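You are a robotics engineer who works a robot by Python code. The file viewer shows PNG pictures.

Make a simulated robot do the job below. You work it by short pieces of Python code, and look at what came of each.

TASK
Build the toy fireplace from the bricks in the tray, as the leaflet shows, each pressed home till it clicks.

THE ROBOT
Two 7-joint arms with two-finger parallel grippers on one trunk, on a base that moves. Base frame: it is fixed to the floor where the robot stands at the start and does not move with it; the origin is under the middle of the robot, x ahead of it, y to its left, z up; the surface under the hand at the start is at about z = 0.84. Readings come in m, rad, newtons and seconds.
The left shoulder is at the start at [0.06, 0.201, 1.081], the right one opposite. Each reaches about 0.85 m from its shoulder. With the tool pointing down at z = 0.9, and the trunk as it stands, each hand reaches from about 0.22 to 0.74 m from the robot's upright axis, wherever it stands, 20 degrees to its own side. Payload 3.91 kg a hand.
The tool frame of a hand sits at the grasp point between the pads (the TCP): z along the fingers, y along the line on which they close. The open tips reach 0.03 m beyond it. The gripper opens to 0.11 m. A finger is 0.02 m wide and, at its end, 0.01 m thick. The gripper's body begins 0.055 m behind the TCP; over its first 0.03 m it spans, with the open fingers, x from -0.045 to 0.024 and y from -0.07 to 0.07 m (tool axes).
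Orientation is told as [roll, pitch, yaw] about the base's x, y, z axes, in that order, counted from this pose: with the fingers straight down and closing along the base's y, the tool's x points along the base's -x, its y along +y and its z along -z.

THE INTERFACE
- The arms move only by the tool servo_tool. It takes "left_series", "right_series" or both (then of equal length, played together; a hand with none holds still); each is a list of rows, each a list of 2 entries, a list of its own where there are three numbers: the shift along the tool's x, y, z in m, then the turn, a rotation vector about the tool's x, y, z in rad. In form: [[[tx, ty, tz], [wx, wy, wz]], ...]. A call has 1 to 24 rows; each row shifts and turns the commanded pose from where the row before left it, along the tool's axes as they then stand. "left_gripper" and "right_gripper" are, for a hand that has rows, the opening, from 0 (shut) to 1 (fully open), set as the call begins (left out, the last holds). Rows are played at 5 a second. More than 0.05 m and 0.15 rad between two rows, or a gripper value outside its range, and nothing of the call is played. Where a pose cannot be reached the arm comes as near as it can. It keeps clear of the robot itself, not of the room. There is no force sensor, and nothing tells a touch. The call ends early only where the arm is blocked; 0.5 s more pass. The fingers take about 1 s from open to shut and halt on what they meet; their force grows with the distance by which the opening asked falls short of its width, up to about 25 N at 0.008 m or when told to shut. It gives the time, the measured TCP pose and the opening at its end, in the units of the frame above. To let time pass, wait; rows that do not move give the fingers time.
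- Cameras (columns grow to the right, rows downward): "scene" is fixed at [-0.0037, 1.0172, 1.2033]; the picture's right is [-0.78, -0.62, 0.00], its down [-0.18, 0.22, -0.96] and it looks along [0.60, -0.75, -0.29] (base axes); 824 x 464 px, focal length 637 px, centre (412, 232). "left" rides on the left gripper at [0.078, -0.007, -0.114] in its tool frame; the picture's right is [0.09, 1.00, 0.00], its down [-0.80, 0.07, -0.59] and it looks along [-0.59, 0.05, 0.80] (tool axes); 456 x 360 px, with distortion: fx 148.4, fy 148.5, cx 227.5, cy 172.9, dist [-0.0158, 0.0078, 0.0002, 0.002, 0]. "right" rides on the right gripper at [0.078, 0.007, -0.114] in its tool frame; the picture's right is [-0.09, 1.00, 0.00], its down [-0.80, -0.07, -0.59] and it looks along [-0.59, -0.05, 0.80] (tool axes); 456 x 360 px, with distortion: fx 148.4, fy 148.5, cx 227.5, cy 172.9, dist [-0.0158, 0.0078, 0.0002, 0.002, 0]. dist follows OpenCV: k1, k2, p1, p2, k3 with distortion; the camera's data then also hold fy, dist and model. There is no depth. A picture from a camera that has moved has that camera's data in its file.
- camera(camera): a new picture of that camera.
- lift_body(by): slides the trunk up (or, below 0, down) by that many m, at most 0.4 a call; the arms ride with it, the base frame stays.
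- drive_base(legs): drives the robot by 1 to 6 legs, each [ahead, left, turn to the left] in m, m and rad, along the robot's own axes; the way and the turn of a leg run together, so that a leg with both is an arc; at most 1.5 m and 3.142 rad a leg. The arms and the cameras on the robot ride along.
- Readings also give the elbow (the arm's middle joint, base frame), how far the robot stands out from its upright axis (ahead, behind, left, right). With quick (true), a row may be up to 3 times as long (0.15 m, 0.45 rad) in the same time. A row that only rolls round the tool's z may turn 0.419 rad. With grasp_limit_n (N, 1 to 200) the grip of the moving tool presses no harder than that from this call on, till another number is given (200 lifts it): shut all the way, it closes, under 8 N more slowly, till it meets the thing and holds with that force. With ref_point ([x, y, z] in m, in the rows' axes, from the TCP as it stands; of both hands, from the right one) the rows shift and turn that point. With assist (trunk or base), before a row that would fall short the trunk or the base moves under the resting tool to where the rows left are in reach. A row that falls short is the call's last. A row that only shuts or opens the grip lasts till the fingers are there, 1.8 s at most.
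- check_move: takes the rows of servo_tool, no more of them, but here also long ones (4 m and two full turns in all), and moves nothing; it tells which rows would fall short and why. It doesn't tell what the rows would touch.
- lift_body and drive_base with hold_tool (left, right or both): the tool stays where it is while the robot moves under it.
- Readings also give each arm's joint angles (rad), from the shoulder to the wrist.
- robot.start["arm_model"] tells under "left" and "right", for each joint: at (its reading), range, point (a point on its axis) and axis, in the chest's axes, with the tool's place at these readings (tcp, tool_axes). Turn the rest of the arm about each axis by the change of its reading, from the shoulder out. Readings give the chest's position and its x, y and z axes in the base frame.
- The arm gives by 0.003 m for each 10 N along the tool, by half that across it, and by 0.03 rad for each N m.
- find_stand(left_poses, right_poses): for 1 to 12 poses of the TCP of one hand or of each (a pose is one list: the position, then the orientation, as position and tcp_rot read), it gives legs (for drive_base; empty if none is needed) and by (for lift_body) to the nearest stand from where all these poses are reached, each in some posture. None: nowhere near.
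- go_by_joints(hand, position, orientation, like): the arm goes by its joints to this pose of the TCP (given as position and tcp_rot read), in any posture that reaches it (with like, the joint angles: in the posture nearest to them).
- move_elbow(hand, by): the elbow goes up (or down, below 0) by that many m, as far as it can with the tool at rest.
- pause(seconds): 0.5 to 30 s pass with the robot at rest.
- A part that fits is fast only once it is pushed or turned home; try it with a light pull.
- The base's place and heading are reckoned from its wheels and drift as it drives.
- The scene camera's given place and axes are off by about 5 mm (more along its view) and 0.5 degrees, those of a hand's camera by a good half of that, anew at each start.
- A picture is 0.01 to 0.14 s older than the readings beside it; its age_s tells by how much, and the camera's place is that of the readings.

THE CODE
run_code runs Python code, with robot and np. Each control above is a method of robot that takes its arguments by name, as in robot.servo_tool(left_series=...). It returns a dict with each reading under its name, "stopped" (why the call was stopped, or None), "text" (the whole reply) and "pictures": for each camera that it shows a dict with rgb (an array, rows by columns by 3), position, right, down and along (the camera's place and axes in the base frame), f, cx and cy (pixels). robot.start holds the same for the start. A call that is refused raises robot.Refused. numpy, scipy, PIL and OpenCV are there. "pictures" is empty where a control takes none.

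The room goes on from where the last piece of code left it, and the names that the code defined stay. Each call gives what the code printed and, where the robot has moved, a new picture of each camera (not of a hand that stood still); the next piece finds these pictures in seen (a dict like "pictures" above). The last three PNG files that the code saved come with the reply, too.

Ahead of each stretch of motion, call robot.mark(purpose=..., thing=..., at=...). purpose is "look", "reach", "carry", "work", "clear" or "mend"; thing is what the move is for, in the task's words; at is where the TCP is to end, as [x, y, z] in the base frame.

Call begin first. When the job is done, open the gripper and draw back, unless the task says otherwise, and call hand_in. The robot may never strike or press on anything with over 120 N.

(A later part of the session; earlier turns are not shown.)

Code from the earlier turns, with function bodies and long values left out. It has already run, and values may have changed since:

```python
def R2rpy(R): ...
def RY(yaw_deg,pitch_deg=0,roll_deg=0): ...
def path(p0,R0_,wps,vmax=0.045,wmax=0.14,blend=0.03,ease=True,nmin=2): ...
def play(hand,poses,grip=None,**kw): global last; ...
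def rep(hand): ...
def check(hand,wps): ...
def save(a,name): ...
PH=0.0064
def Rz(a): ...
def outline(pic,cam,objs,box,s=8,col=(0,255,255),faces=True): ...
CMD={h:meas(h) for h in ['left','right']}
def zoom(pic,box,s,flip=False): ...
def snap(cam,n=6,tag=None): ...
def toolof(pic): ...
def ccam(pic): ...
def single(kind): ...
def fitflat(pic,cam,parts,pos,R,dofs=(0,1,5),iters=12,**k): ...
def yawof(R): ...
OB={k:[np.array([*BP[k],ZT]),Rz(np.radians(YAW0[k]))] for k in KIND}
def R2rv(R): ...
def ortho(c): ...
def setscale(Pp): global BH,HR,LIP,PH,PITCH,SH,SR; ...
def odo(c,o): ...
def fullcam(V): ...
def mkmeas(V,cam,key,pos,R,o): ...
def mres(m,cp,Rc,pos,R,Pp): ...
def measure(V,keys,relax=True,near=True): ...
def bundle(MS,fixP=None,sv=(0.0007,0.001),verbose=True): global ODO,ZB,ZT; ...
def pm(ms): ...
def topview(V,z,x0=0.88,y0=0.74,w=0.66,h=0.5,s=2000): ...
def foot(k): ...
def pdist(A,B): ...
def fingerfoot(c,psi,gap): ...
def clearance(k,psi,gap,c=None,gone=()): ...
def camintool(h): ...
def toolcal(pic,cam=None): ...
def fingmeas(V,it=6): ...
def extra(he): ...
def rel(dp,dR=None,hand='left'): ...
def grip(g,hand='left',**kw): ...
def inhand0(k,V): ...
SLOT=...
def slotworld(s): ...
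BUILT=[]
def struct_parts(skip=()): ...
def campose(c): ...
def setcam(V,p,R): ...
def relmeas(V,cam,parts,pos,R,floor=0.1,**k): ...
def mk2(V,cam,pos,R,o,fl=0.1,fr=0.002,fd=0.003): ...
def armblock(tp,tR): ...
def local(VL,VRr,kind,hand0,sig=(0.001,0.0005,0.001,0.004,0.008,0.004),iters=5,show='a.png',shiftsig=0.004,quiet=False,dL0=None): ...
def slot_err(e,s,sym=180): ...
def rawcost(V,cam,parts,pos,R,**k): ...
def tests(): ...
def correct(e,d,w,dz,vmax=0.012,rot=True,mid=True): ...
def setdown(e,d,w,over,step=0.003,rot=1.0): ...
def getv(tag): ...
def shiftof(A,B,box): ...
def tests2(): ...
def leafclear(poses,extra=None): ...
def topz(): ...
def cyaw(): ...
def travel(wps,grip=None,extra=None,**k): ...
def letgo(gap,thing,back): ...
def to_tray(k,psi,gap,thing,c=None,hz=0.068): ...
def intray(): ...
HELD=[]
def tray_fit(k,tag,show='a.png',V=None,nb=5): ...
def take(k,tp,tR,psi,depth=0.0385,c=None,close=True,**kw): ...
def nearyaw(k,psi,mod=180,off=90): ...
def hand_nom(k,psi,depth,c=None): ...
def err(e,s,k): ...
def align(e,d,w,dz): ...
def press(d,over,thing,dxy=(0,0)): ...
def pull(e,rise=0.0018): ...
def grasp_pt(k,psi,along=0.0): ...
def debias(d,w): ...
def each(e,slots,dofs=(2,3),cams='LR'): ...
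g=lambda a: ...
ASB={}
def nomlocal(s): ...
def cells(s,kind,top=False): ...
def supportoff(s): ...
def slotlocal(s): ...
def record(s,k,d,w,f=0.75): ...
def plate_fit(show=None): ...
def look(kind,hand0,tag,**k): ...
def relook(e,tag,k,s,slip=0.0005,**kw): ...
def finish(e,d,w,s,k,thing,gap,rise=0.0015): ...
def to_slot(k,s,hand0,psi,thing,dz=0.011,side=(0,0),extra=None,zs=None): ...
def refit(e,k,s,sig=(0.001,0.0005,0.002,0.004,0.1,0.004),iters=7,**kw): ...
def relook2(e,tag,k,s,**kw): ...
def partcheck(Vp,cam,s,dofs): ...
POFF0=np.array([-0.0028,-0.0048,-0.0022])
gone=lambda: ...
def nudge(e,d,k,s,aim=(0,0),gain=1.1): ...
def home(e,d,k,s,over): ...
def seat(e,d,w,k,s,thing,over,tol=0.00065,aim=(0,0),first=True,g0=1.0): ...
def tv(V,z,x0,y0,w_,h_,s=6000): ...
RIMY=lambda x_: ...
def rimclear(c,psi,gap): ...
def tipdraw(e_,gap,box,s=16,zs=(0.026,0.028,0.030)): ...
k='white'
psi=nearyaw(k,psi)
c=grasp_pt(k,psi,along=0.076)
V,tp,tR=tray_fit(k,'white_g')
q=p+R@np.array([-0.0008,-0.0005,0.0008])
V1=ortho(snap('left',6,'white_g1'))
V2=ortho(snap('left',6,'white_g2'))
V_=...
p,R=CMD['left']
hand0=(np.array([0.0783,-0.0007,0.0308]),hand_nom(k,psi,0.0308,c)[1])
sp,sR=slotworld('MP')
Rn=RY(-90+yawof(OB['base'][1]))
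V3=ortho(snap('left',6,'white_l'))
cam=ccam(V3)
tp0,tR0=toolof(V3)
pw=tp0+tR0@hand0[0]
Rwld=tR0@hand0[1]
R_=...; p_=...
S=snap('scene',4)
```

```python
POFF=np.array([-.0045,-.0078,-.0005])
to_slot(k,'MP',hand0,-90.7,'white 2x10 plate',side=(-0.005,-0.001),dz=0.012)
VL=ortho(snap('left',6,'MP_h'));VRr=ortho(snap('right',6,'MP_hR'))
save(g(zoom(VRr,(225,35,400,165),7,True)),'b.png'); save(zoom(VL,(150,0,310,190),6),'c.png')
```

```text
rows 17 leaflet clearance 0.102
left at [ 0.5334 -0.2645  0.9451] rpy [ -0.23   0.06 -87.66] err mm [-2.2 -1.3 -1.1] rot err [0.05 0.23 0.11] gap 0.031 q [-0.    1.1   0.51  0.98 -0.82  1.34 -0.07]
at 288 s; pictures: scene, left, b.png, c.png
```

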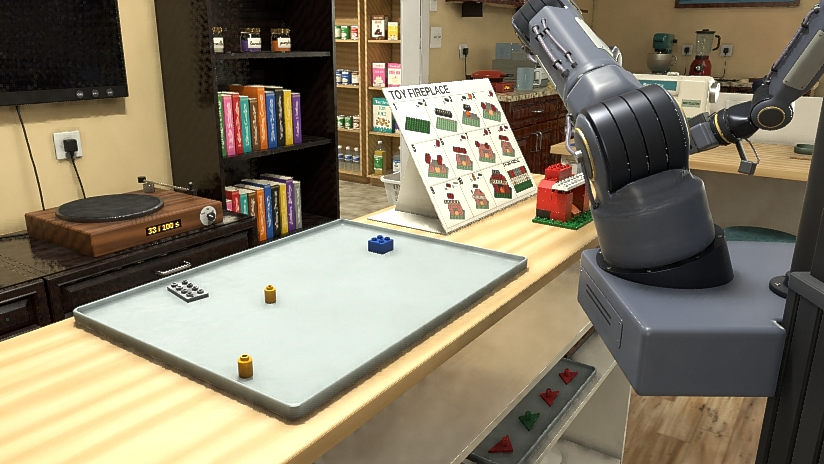

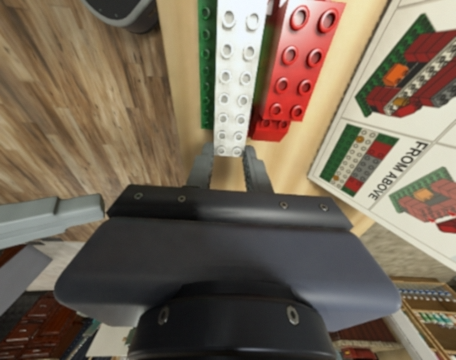

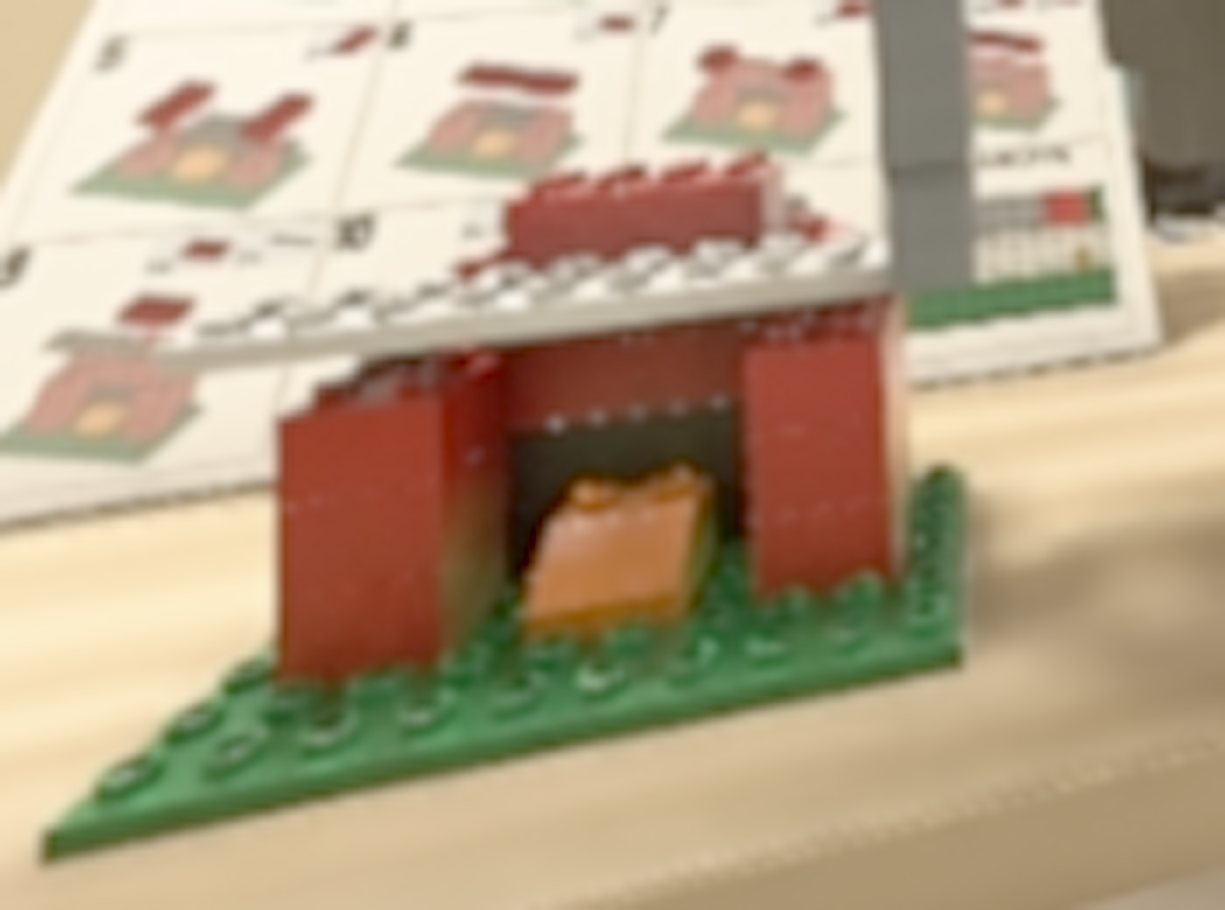

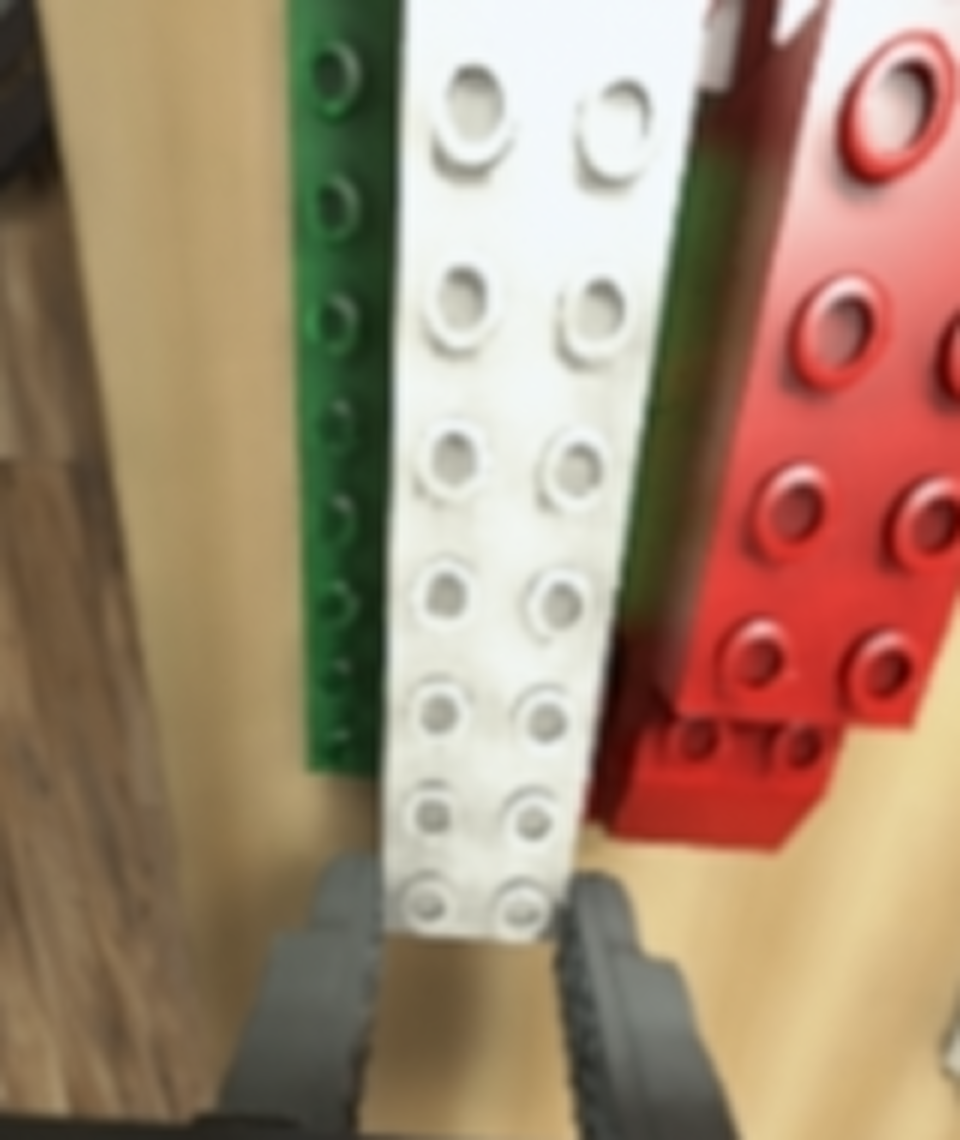

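```python
BASE_KEEP=[OB['base'][0].copy(),OB['base'][1].copy()]
hand0=(np.array([0.0783,-0.0009,0.0308]),hand0[1]@Rz(np.radians(0.4)))
e=local(VL,VRr,'p210',hand0,dL0=POFF,sig=(0.001,0.0007,0.001,0.004,0.008,0.006),iters=7); e.update(VL=VL,VR=VRr,kind='p210')
print('in hand',e['hand'][0]*1e3, 'true-cmd',(e['tp']-CMD['left'][0])*1e3)
d,w=debias(*err(e,'MP',k)); print(d*1e3,np.degrees(w))
def show2(e,boxL=(150,0,310,190),boxR=(225,45,400,150),sL=5,sR=8):
    bp,bR=OB['base']; objs=[(pr,bp+bR@lp,bR@lR,g_) for pr,lp,lR,g_ in struct_parts()]
    if e.get('kind'):
        hp=e['tp']+e['tR']@e['hand'][0]; hR=e['tR']@e['hand'][1]
        objs+=[(pr,hp+hR@lp,hR@lR,1000+g_ if isinstance(g_,int) else g_) for pr,lp,lR,g_ in single(e['kind'])]
    save(outline(e['VL'],e['cl'],objs,boxL,sL),'a.png'); save(outline(e['VR'],e['cr'],objs,boxR,sR)[::-1,::-1],'b.png')
try: show2(e)
except Exception:
    import traceback; traceback.print_exc(); print(type(e['cl']), e['cl'])
```

```text
dL [-5.5 -6.6 -1.4 -0.1 -0.4  1.9] dR [-0.1 -0.1  0.1 -0.1 -0.7 -0. ] dHand [ 0.4 -0.1 -0.9  0.3 -2.9 -2.8] plate [ 0.2 -0.   0.1] step 0.11 [('Ls', 0.2, 8.3), ('Lh', 0.6, 6.9), ('Rs', 0.2, 5.1), ('Rh', 0.9, 7.5)]
in hand [78.7157 -1.0226 29.8707] true-cmd [-5.5449 -6.5913 -1.4391]
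 part - slot MP: mm [-6.85  0.8  12.2 ] deg [-0.01  0.04  0.07]
[-6.8806  0.453  12.2046] [-0.0103  0.0403 -0.0467]
Traceback (most recent call last):
  File "code125", line 12, in <module>
    try: show2(e)
         ~~~~~^^^
  File "code125", line 11, in show2
    save(outline(e['VL'],e['cl'],objs,boxL,sL),'a.png'); save(outline(e['VR'],e['cr'],objs,boxR,sR)[::-1,::-1],'b.png')
         ~~~~~~~^^^^^^^^^^^^^^^^^^^^^^^^^^^^^^
  File "<string>", line 76, in outline
  File "<string>", line 37, in cast
  File "code2", line 6, in camR
    def camR(p): return np.array([p['right'],p['down'],p['along']],float).T
                                  ~^^^^^^^^^
TypeError: tuple indices must be integers or slices, not str
<class 'tuple'> (array([ 0.5193, -0.191 ,  1.0599]), array([[ 0.992 ,  0.1028,  0.0733],
       [ 0.1262, -0.7964, -0.5915],
       [-0.0025,  0.596 , -0.803 ]]))
at 288 s; pictures: a.png
```

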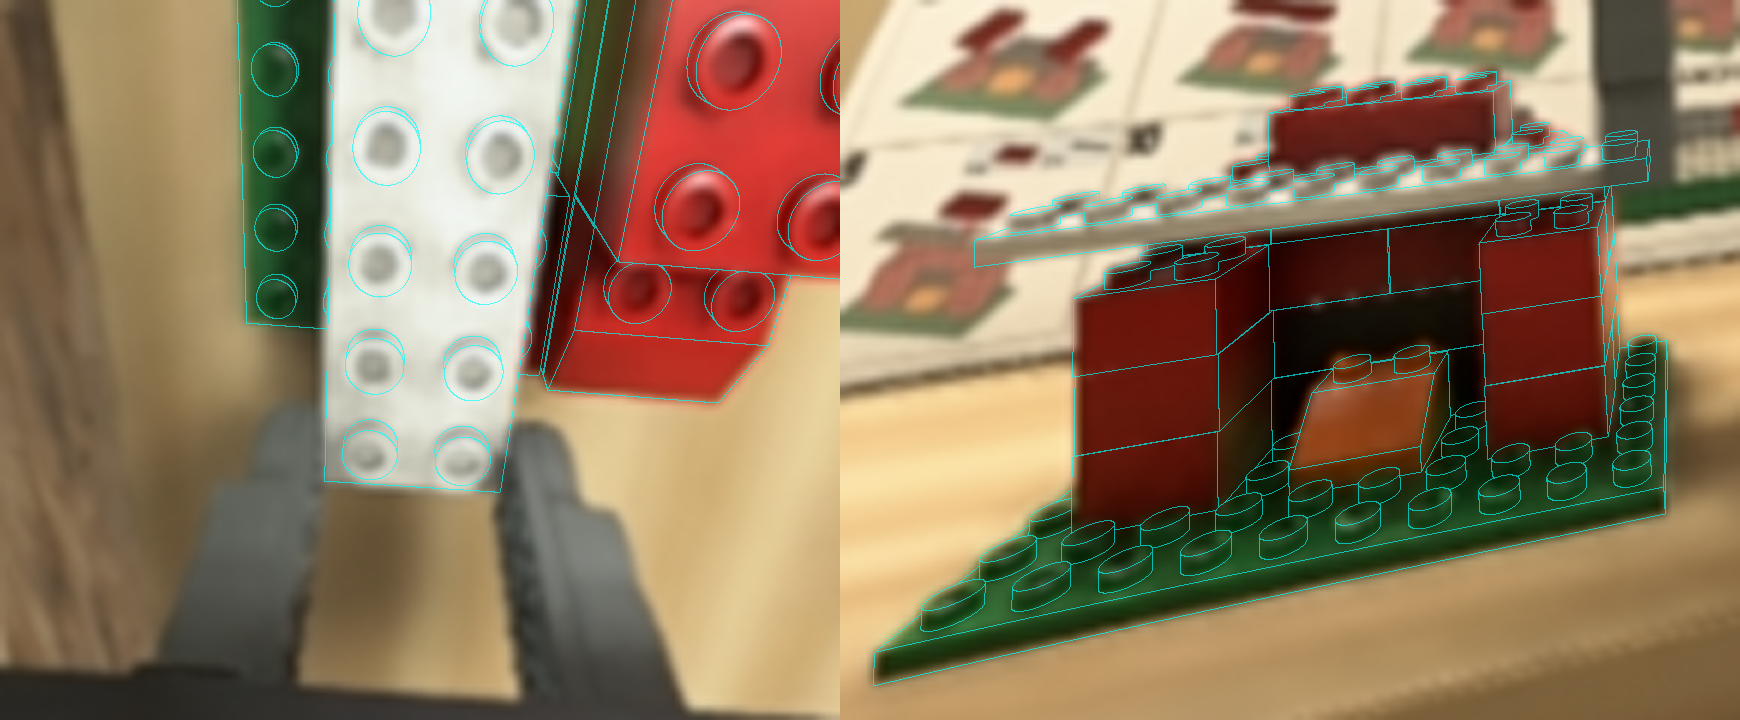

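```python
def show2(e,boxL=(150,0,310,190),boxR=(225,45,400,150),sL=5,sR=8):
    bp,bR=OB['base']; objs=[(pr,bp+bR@lp,bR@lR,g_) for pr,lp,lR,g_ in struct_parts()]
    if e.get('kind'):
        hp=e['tp']+e['tR']@e['hand'][0]; hR=e['tR']@e['hand'][1]
        objs+=[(pr,hp+hR@lp,hR@lR,g_) for pr,lp,lR,g_ in single(e['kind'])]
    save(outline(e['VL'],setcam(e['VL'],*e['cl']),objs,boxL,sL),'a.png'); save(outline(e['VR'],setcam(e['VR'],*e['cr']),objs,boxR,sR)[::-1,::-1],'b.png')
p,R=CMD['left']
q=p-np.array([0.95*d[0],d[1],d[2]-0.0058])
robot.mark(purpose='carry',thing='white 2x10 plate',at=(e['tp']-d+[0,0,0.0033]).tolist())
play('left',[(p+(q-p)*np.array([a,a,b]),R) for a,b in ((0.35,0.25),(0.8,0.65),(1,1))]); rep('left')
e,d,w=relook(e,'MP_2',k,'MP',show=None); print(d*1e3,np.degrees(w)); show2(e)
```

```text
left at [ 0.5402 -0.2669  0.9403] rpy [ -0.11   0.   -87.55] err mm [-1.9 -3.2  0.5] rot err [-0.    0.11  0.22] gap 0.031 q [ 0.    1.12  0.51  0.96 -0.82  1.34 -0.09]
 dL [-5.2 -7.1 -1.2  3.3 -1.1  1.9] dR [-0.1 -0.2  0.  -0.2 -0.6 -0.4] dHand [ 0.3 -0.2 -0.   1.8 -9.9 -1.7] plate [-0.5 -0.3 -3.2] step 0.31 [('Ls', 0.3, 10.2), ('Lh', 2.9, 14.8), ('Rs', 0.5, 5.5), ('Rh', 1.6, 8.9)]
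 true-reading [-3.3 -3.9 -1.6] true-cmd [-5.2 -7.1 -1.2] in hand [79.  -1.2 29.8]
 part - slot MP: mm [0.21 0.12 6.35] deg [-0.25  0.21  0.19]
[0.2021 0.127  6.3532] [-0.2556  0.1992  0.0733]
at 289 s; pictures: scene, left, a.png, b.png
```

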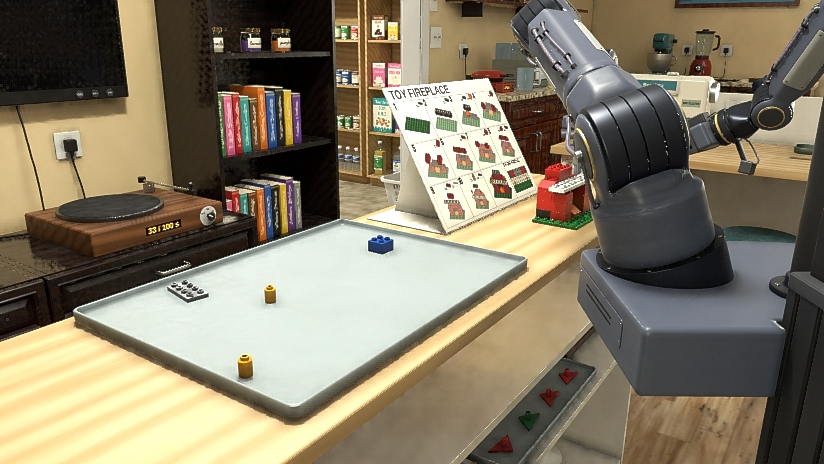

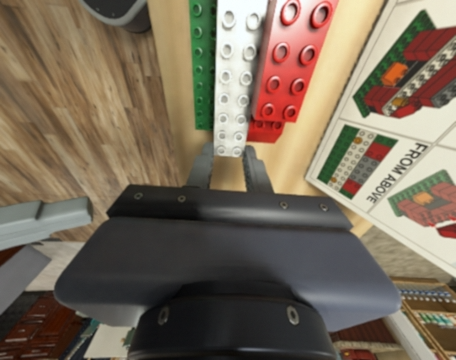

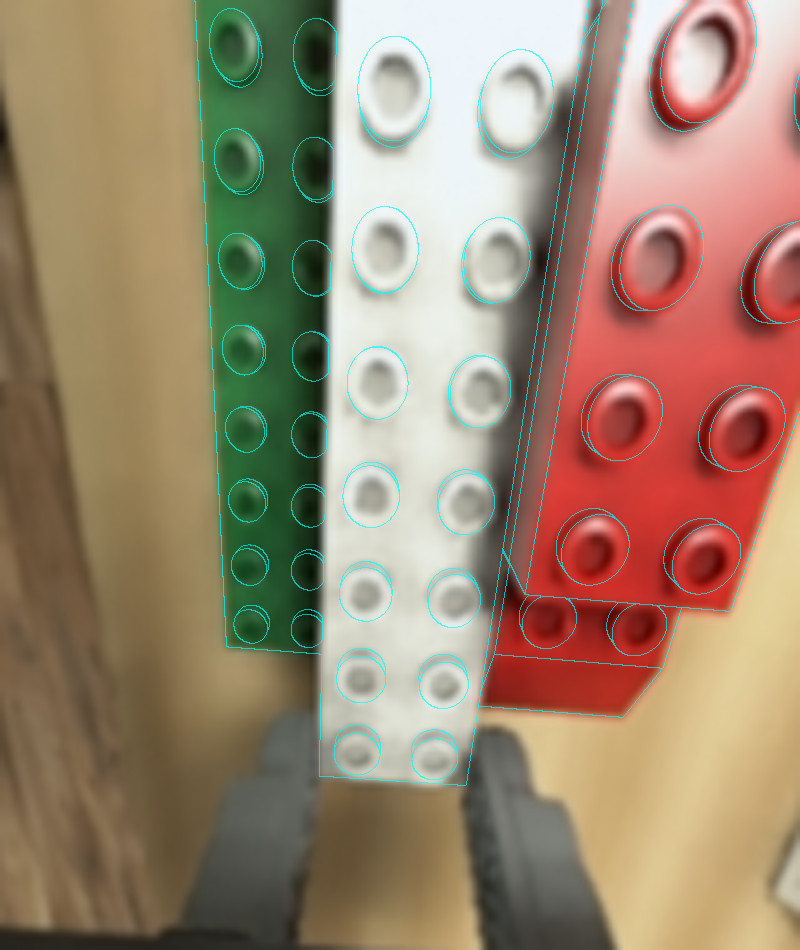

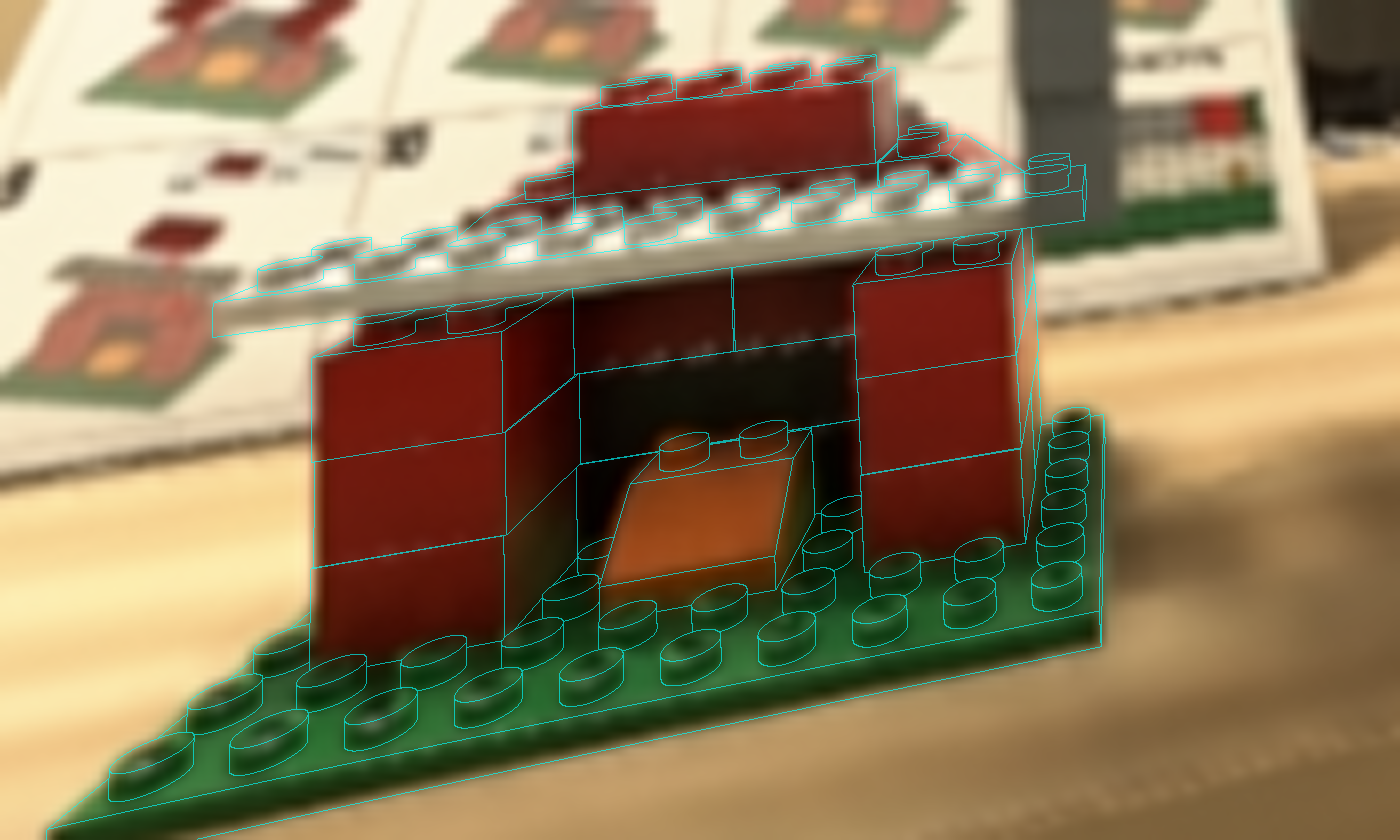

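```python
p,R=CMD['left']; q=p-np.array([0.0001,0.0001,0])
play('left',[(q-[0,0,z],R) for z in (0.0008,0.0023,0.0039)]); rep('left')
e,d,w=relook(e,'MP_t',k,'MP',show=None); print(d*1e3,np.degrees(w)); show2(e)
save(g(zoom(e['VR'],(245,85,385,135),12,True)),'c.png')
```

```text
left at [ 0.5401 -0.2673  0.9368] rpy [ -0.17   0.06 -87.66] err mm [-1.9 -3.5  0.9] rot err [0.05 0.17 0.11] gap 0.031 q [ 0.    1.12  0.51  0.96 -0.82  1.33 -0.09]
 dL [-5.3 -7.2 -0.   0.8 -0.4  1.1] dR [-0.  -0.1  0.   0.2 -0.3 -0.3] dHand [ 0.1  0.1 -0.2 -2.8 -5.8 -1.6] plate [-0.  -0.   0.7] step 0.04 [('Ls', 0.2, 9.5), ('Lh', 1.2, 15.0), ('Rs', 0.3, 5.5), ('Rh', 1.4, 8.6)]
 true-reading [-3.4 -3.7 -0.9] true-cmd [-5.3 -7.2 -0. ] in hand [79.1 -1.2 29.6]
 part - slot MP: mm [0.04 0.09 3.84] deg [-0.02 -0.02  0.15]
[0.0394 0.0927 3.8373] [-0.0196 -0.016   0.0323]
at 290 s; pictures: scene, a.png, b.png, c.png
```

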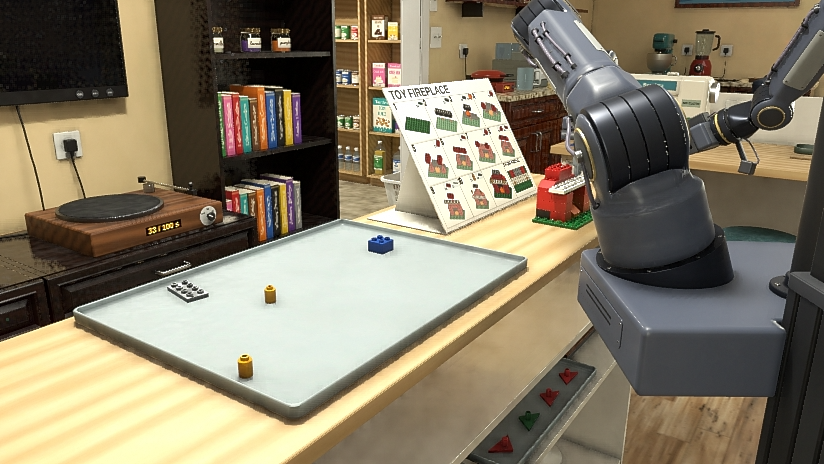

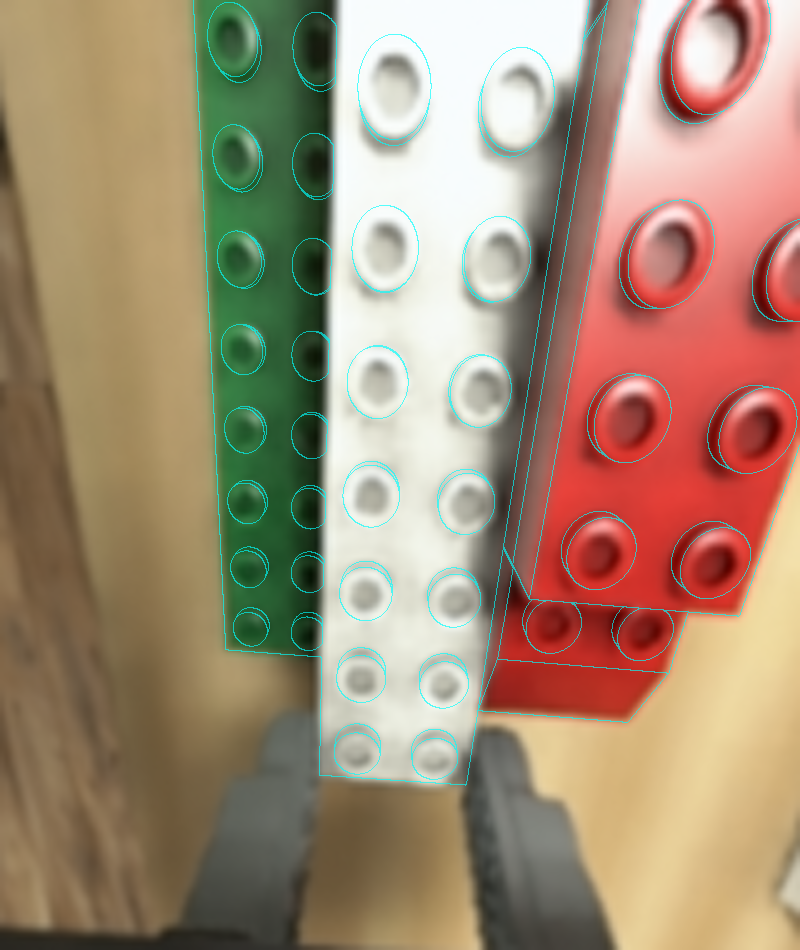

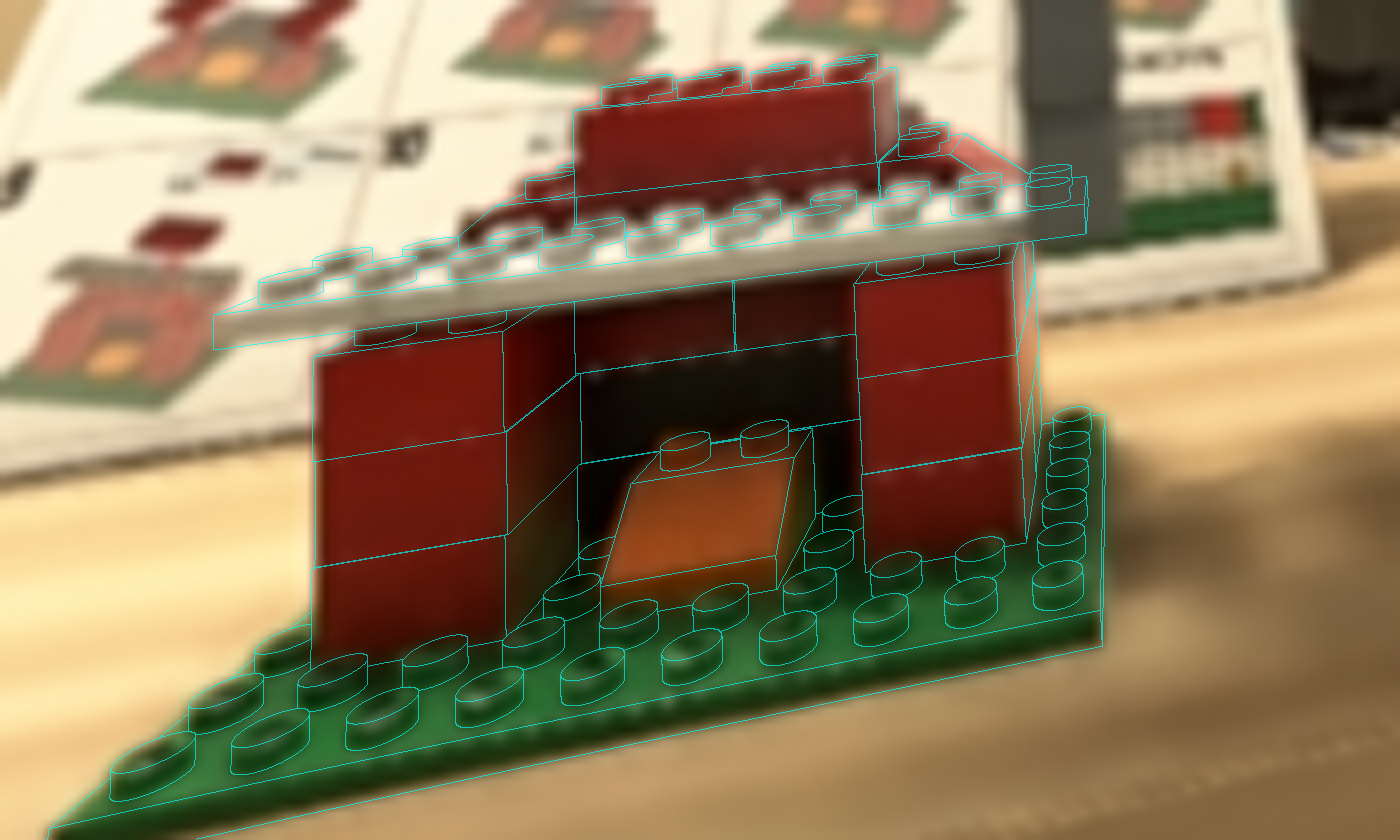

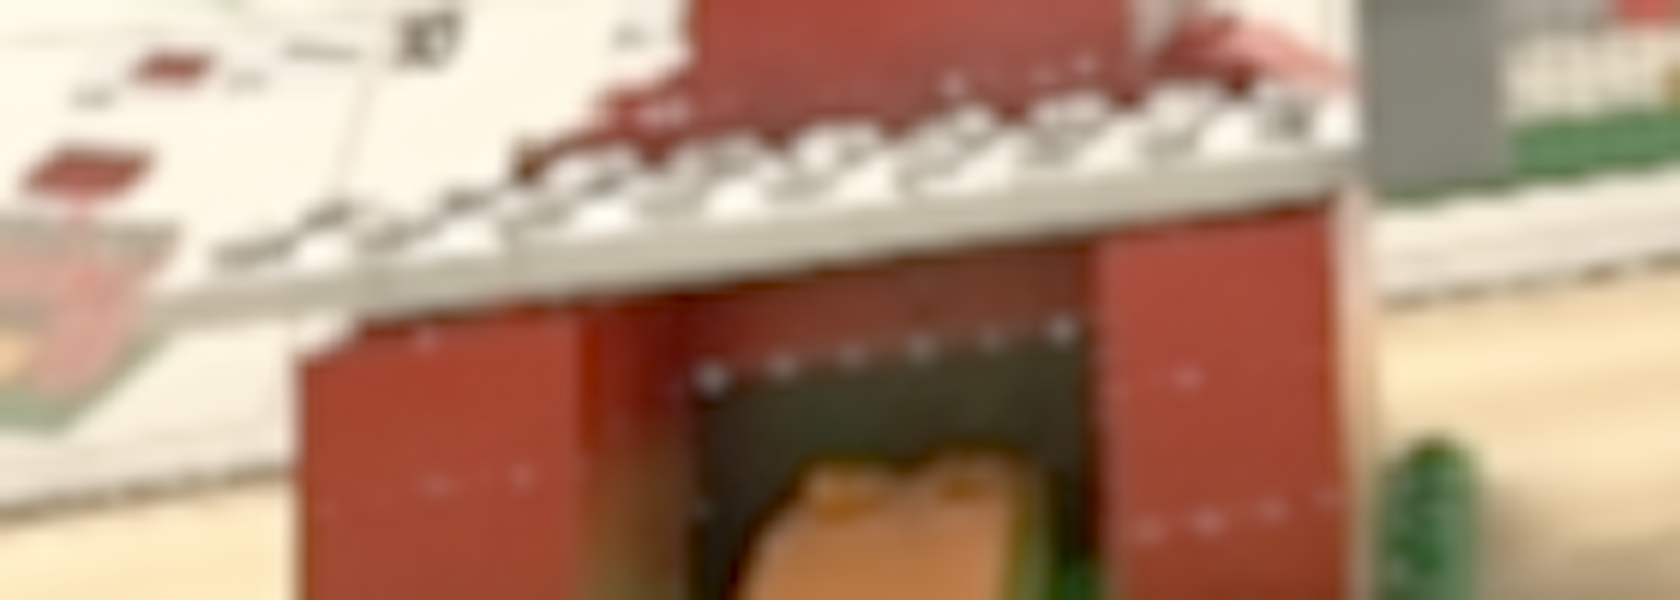

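```python
E_MP=e
p,R=CMD['left']
robot.mark(purpose='clear',thing='white 2x10 plate',at=(e['tp']+[0,0,0.045]).tolist())
play('left',[(p+[0,0,0.0009],R)]); rep('left')
grip(0.040/0.11)
HELD[:]=[]
print(SLOT['MP'],slotlocal('MP')[0], supportoff('MP'))
sp,sR=slotworld('MP'); Rn=RY(yawof(OB['base'][1])-0.2)
POFF=POFF0.copy()
tgt=sp+[0,0,0.0038+PH+0.0043+0.030+0.004]-Rn@np.array([0.002,-0.0005,0])-POFF
p,R=CMD['left']; y0=cyaw()
wps=[(p+[0,-0.001,0.048],R),(np.array([tgt[0]-0.004,0.5*(p[1]+tgt[1]),p[2]+0.054]),RY(0.5*y0)),(np.array([tgt[0],tgt[1],p[2]+0.046]),Rn),(tgt,Rn)]
poses=path(p,R,wps,blend=0.012)
print(len(poses),tgt,leafclear(poses)); 
for q_,R_ in poses: print((q_-tgt).round(4),round(np.degrees(R2rpy(R_)[2]),1))
print(check('left',wps)['text'])
Vp=ortho(snap('right',6,'MP_rel')); save(g(zoom(Vp,(245,85,385,135),12,True)),'c.png')
```

```text
left at [ 0.5401 -0.2673  0.9366] rpy [ -0.17   0.06 -87.66] err mm [-1.9 -3.5 -0.2] rot err [0.05 0.17 0.11] gap 0.031 q [ 0.    1.12  0.51  0.96 -0.82  1.34 -0.09]
left at [ 0.5404 -0.2646  0.9372] rpy [  0.    -0.17 -87.78] err mm [-1.6 -0.8  0.4] rot err [-0.17 -0.01 -0.01] gap 0.0399 q [ 0.    1.12  0.5   0.97 -0.82  1.32 -0.09]
(0, 0, 3, 0, 0) [ 0.0001 -0.0002  0.0633] [ 0.0001 -0.0002  0.0021]
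15 [ 0.5367 -0.1866  0.9536] 0.11173213293684835
[ 0.0053 -0.0777  0.0068] -87.8
[ 0.0042 -0.0734  0.0305] -84.2
[ 0.0029 -0.068   0.0328] -76.5
[ 0.0013 -0.0612  0.0339] -68.9
[-0.0003 -0.0543  0.0349] -61.3
[-0.0019 -0.0474  0.0359] -53.6
[-0.0029 -0.0405  0.0363] -46.0
[-0.0032 -0.034   0.0359] -38.4
[-0.0029 -0.0277  0.035 ] -30.7
[-0.0022 -0.0213  0.0337] -23.1
[-0.0016 -0.015   0.0324] -15.5
[-0.0009 -0.0088  0.0309] -7.8
[-0.0004 -0.0042  0.0282] -0.2
[0.     0.     0.0128] 2.5
[0. 0. 0.] 2.5
every row is in reach
every row is in reach
at 291 s; pictures: scene, left, c.png
```

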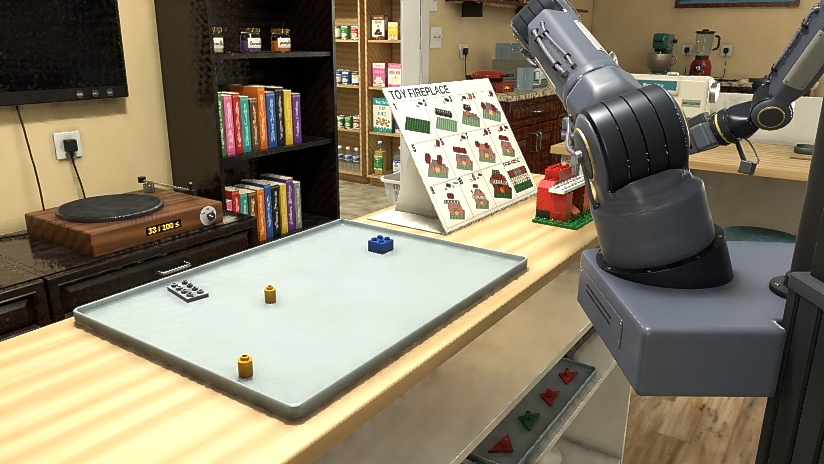

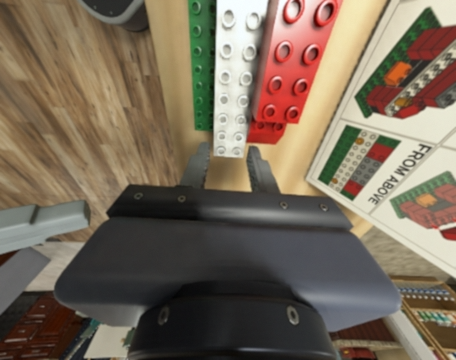

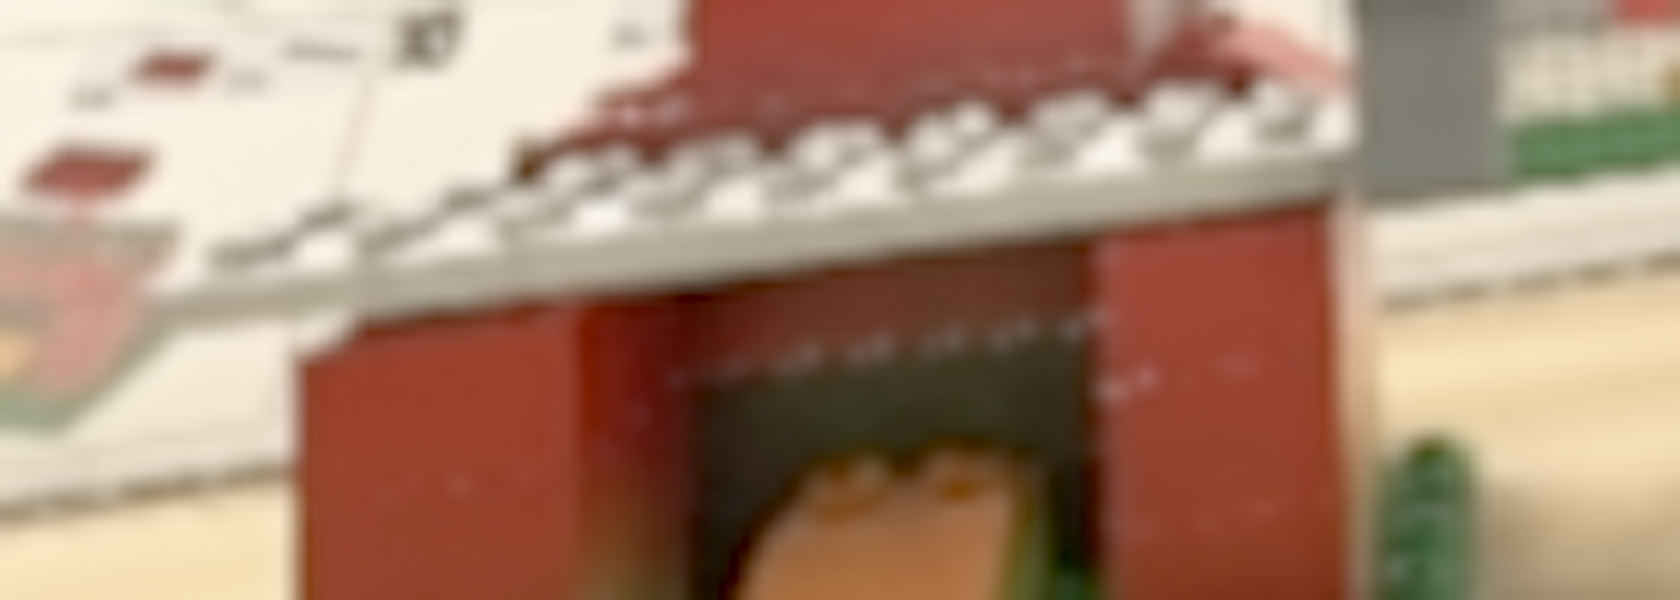

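```python
robot.mark(purpose='reach',thing='white 2x10 plate',at=(tgt+POFF).tolist())
play('left',poses,grip=0.069/0.11); rep('left')
SLOT_MP=SLOT['MP']; SLOT['MP']=(0,0,3,0.0037/PH,0); ASB['MP']=np.array([0.0001,-0.0001,0.002]); BUILT.append(('MP','white'))
print(slotlocal('MP')[0])
VL=ortho(snap('left',6,'MP_f'));VRr=ortho(snap('right',6,'MP_fR'))
e=local(VL,VRr,None,hand0,dL0=POFF,iters=7); e.update(VL=VL,VR=VRr,kind=None)
sp,sR=slotworld('MP'); bR=OB['base'][1]
def tips(e,gap=0.069):
    sp,sR=slotworld('MP')
    for sg in (-1,1): print(' tip',(OB['base'][1].T@(e['tp']+e['tR']@[0.002,-0.0005+sg*(gap/2+0.005),0.030]-sp)*1e3).round(1))
tips(e); print('true-cmd',(e['tp']-CMD['left'][0])*1e3)
```

```text
left at [ 0.535  -0.1884  0.9531] rpy [ 0.17 -0.17  3.09] err mm [-1.7 -1.8 -0.5] rot err [ 0.18 -0.16  0.56] gap 0.0688 q [-0.02  0.84  0.25  1.34 -0.6   1.13  1.45]
[ 0.0001 -0.0001  0.067 ]
 dL [-4.1 -4.5 -1.9  1.4 -4.2 -0.3] dR [-0.  -0.1  0.1  0.1 -0.1 -0.4] dHand [ 0. -0.  0.  0.  0.  0.] plate [ 0.3  0.5 -1.4] step 0.1 [('Ls', 1.9, 14.6), ('Rs', 0.2, 5.7)]
 tip [ -1.3 -39.5  14.7]
 tip [-1.9 39.5 15.4]
true-cmd [-4.1175 -4.5333 -1.8729]
at 294 s; pictures: scene, left, a.png
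```

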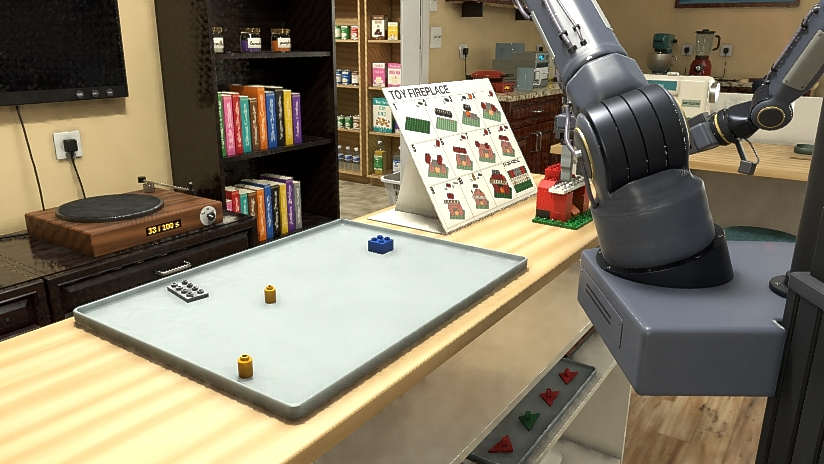

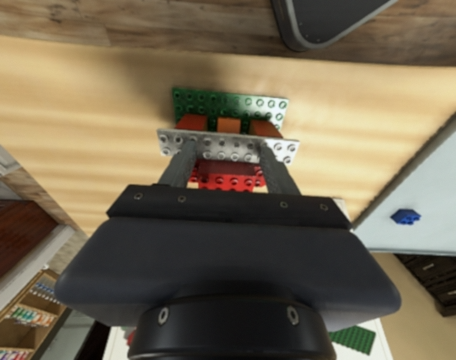

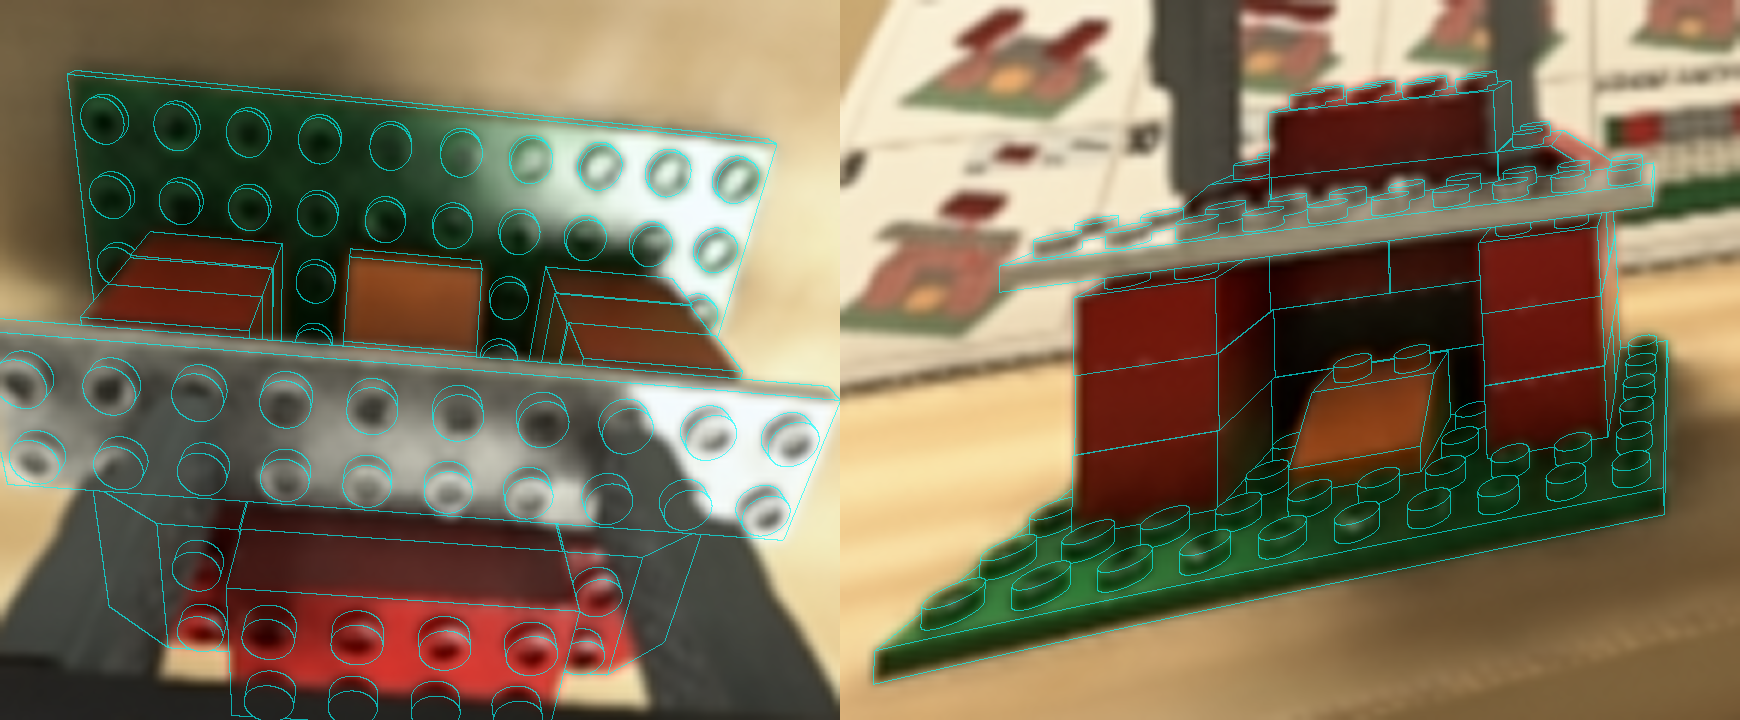

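```python
p,R=CMD['left']; q=p+OB['base'][1]@[0.0015,0,0]
robot.mark(purpose='work',thing='white 2x10 plate',at=(e['tp']+[0.0015,0,-0.0081]).tolist())
play('left',[(q-[0,0,z],R) for z in (0.002,0.0048,0.008,0.011,0.014,0.017,0.020)]); rep('left')
SLOT['MP']=SLOT_MP
VL=ortho(snap('left',6,'MP_p'));VRr=ortho(snap('right',6,'MP_pR'))
e=local(VL,VRr,None,hand0,dL0=POFF+[0,0,0.012],iters=7); e.update(VL=VL,VR=VRr,kind=None)
tips(e); print('true-cmd',(e['tp']-CMD['left'][0])*1e3)
partcheck(VRr,setcam(VRr,*e['cr']),'MP',(2,3))
save(g(zoom(VRr,(245,85,385,135),12,True)),'c.png')
```

```text
left at [ 0.5363 -0.1892  0.944 ] rpy [ 0.11 -0.    2.86] err mm [-1.9 -2.7 10.4] rot err [0.11 0.01 0.33] gap 0.0688 q [-0.02  0.87  0.25  1.33 -0.6   1.11  1.44]
 dL [-4.  -5.2  9.3  3.7 -4.6  0. ] dR [ 0.1 -0.   0.  -0.1  0.1 -0.2] dHand [ 0. -0. -0.  0. -0. -0.] plate [ 0.6 -0.5 -0.4] step 0.03 [('Ls', 3.7, 13.9), ('Rs', 0.1, 5.8)]
 tip [ -0.3 -39.9   9.8]
 tip [-0.7 39.1 10. ]
true-cmd [-3.9556 -5.1996  9.3253]
 check MP [-0.    0.   -0.24] [ 0.09  0.   -0.  ] 9.8
at 296 s; pictures: scene, left, a.png, c.png
```

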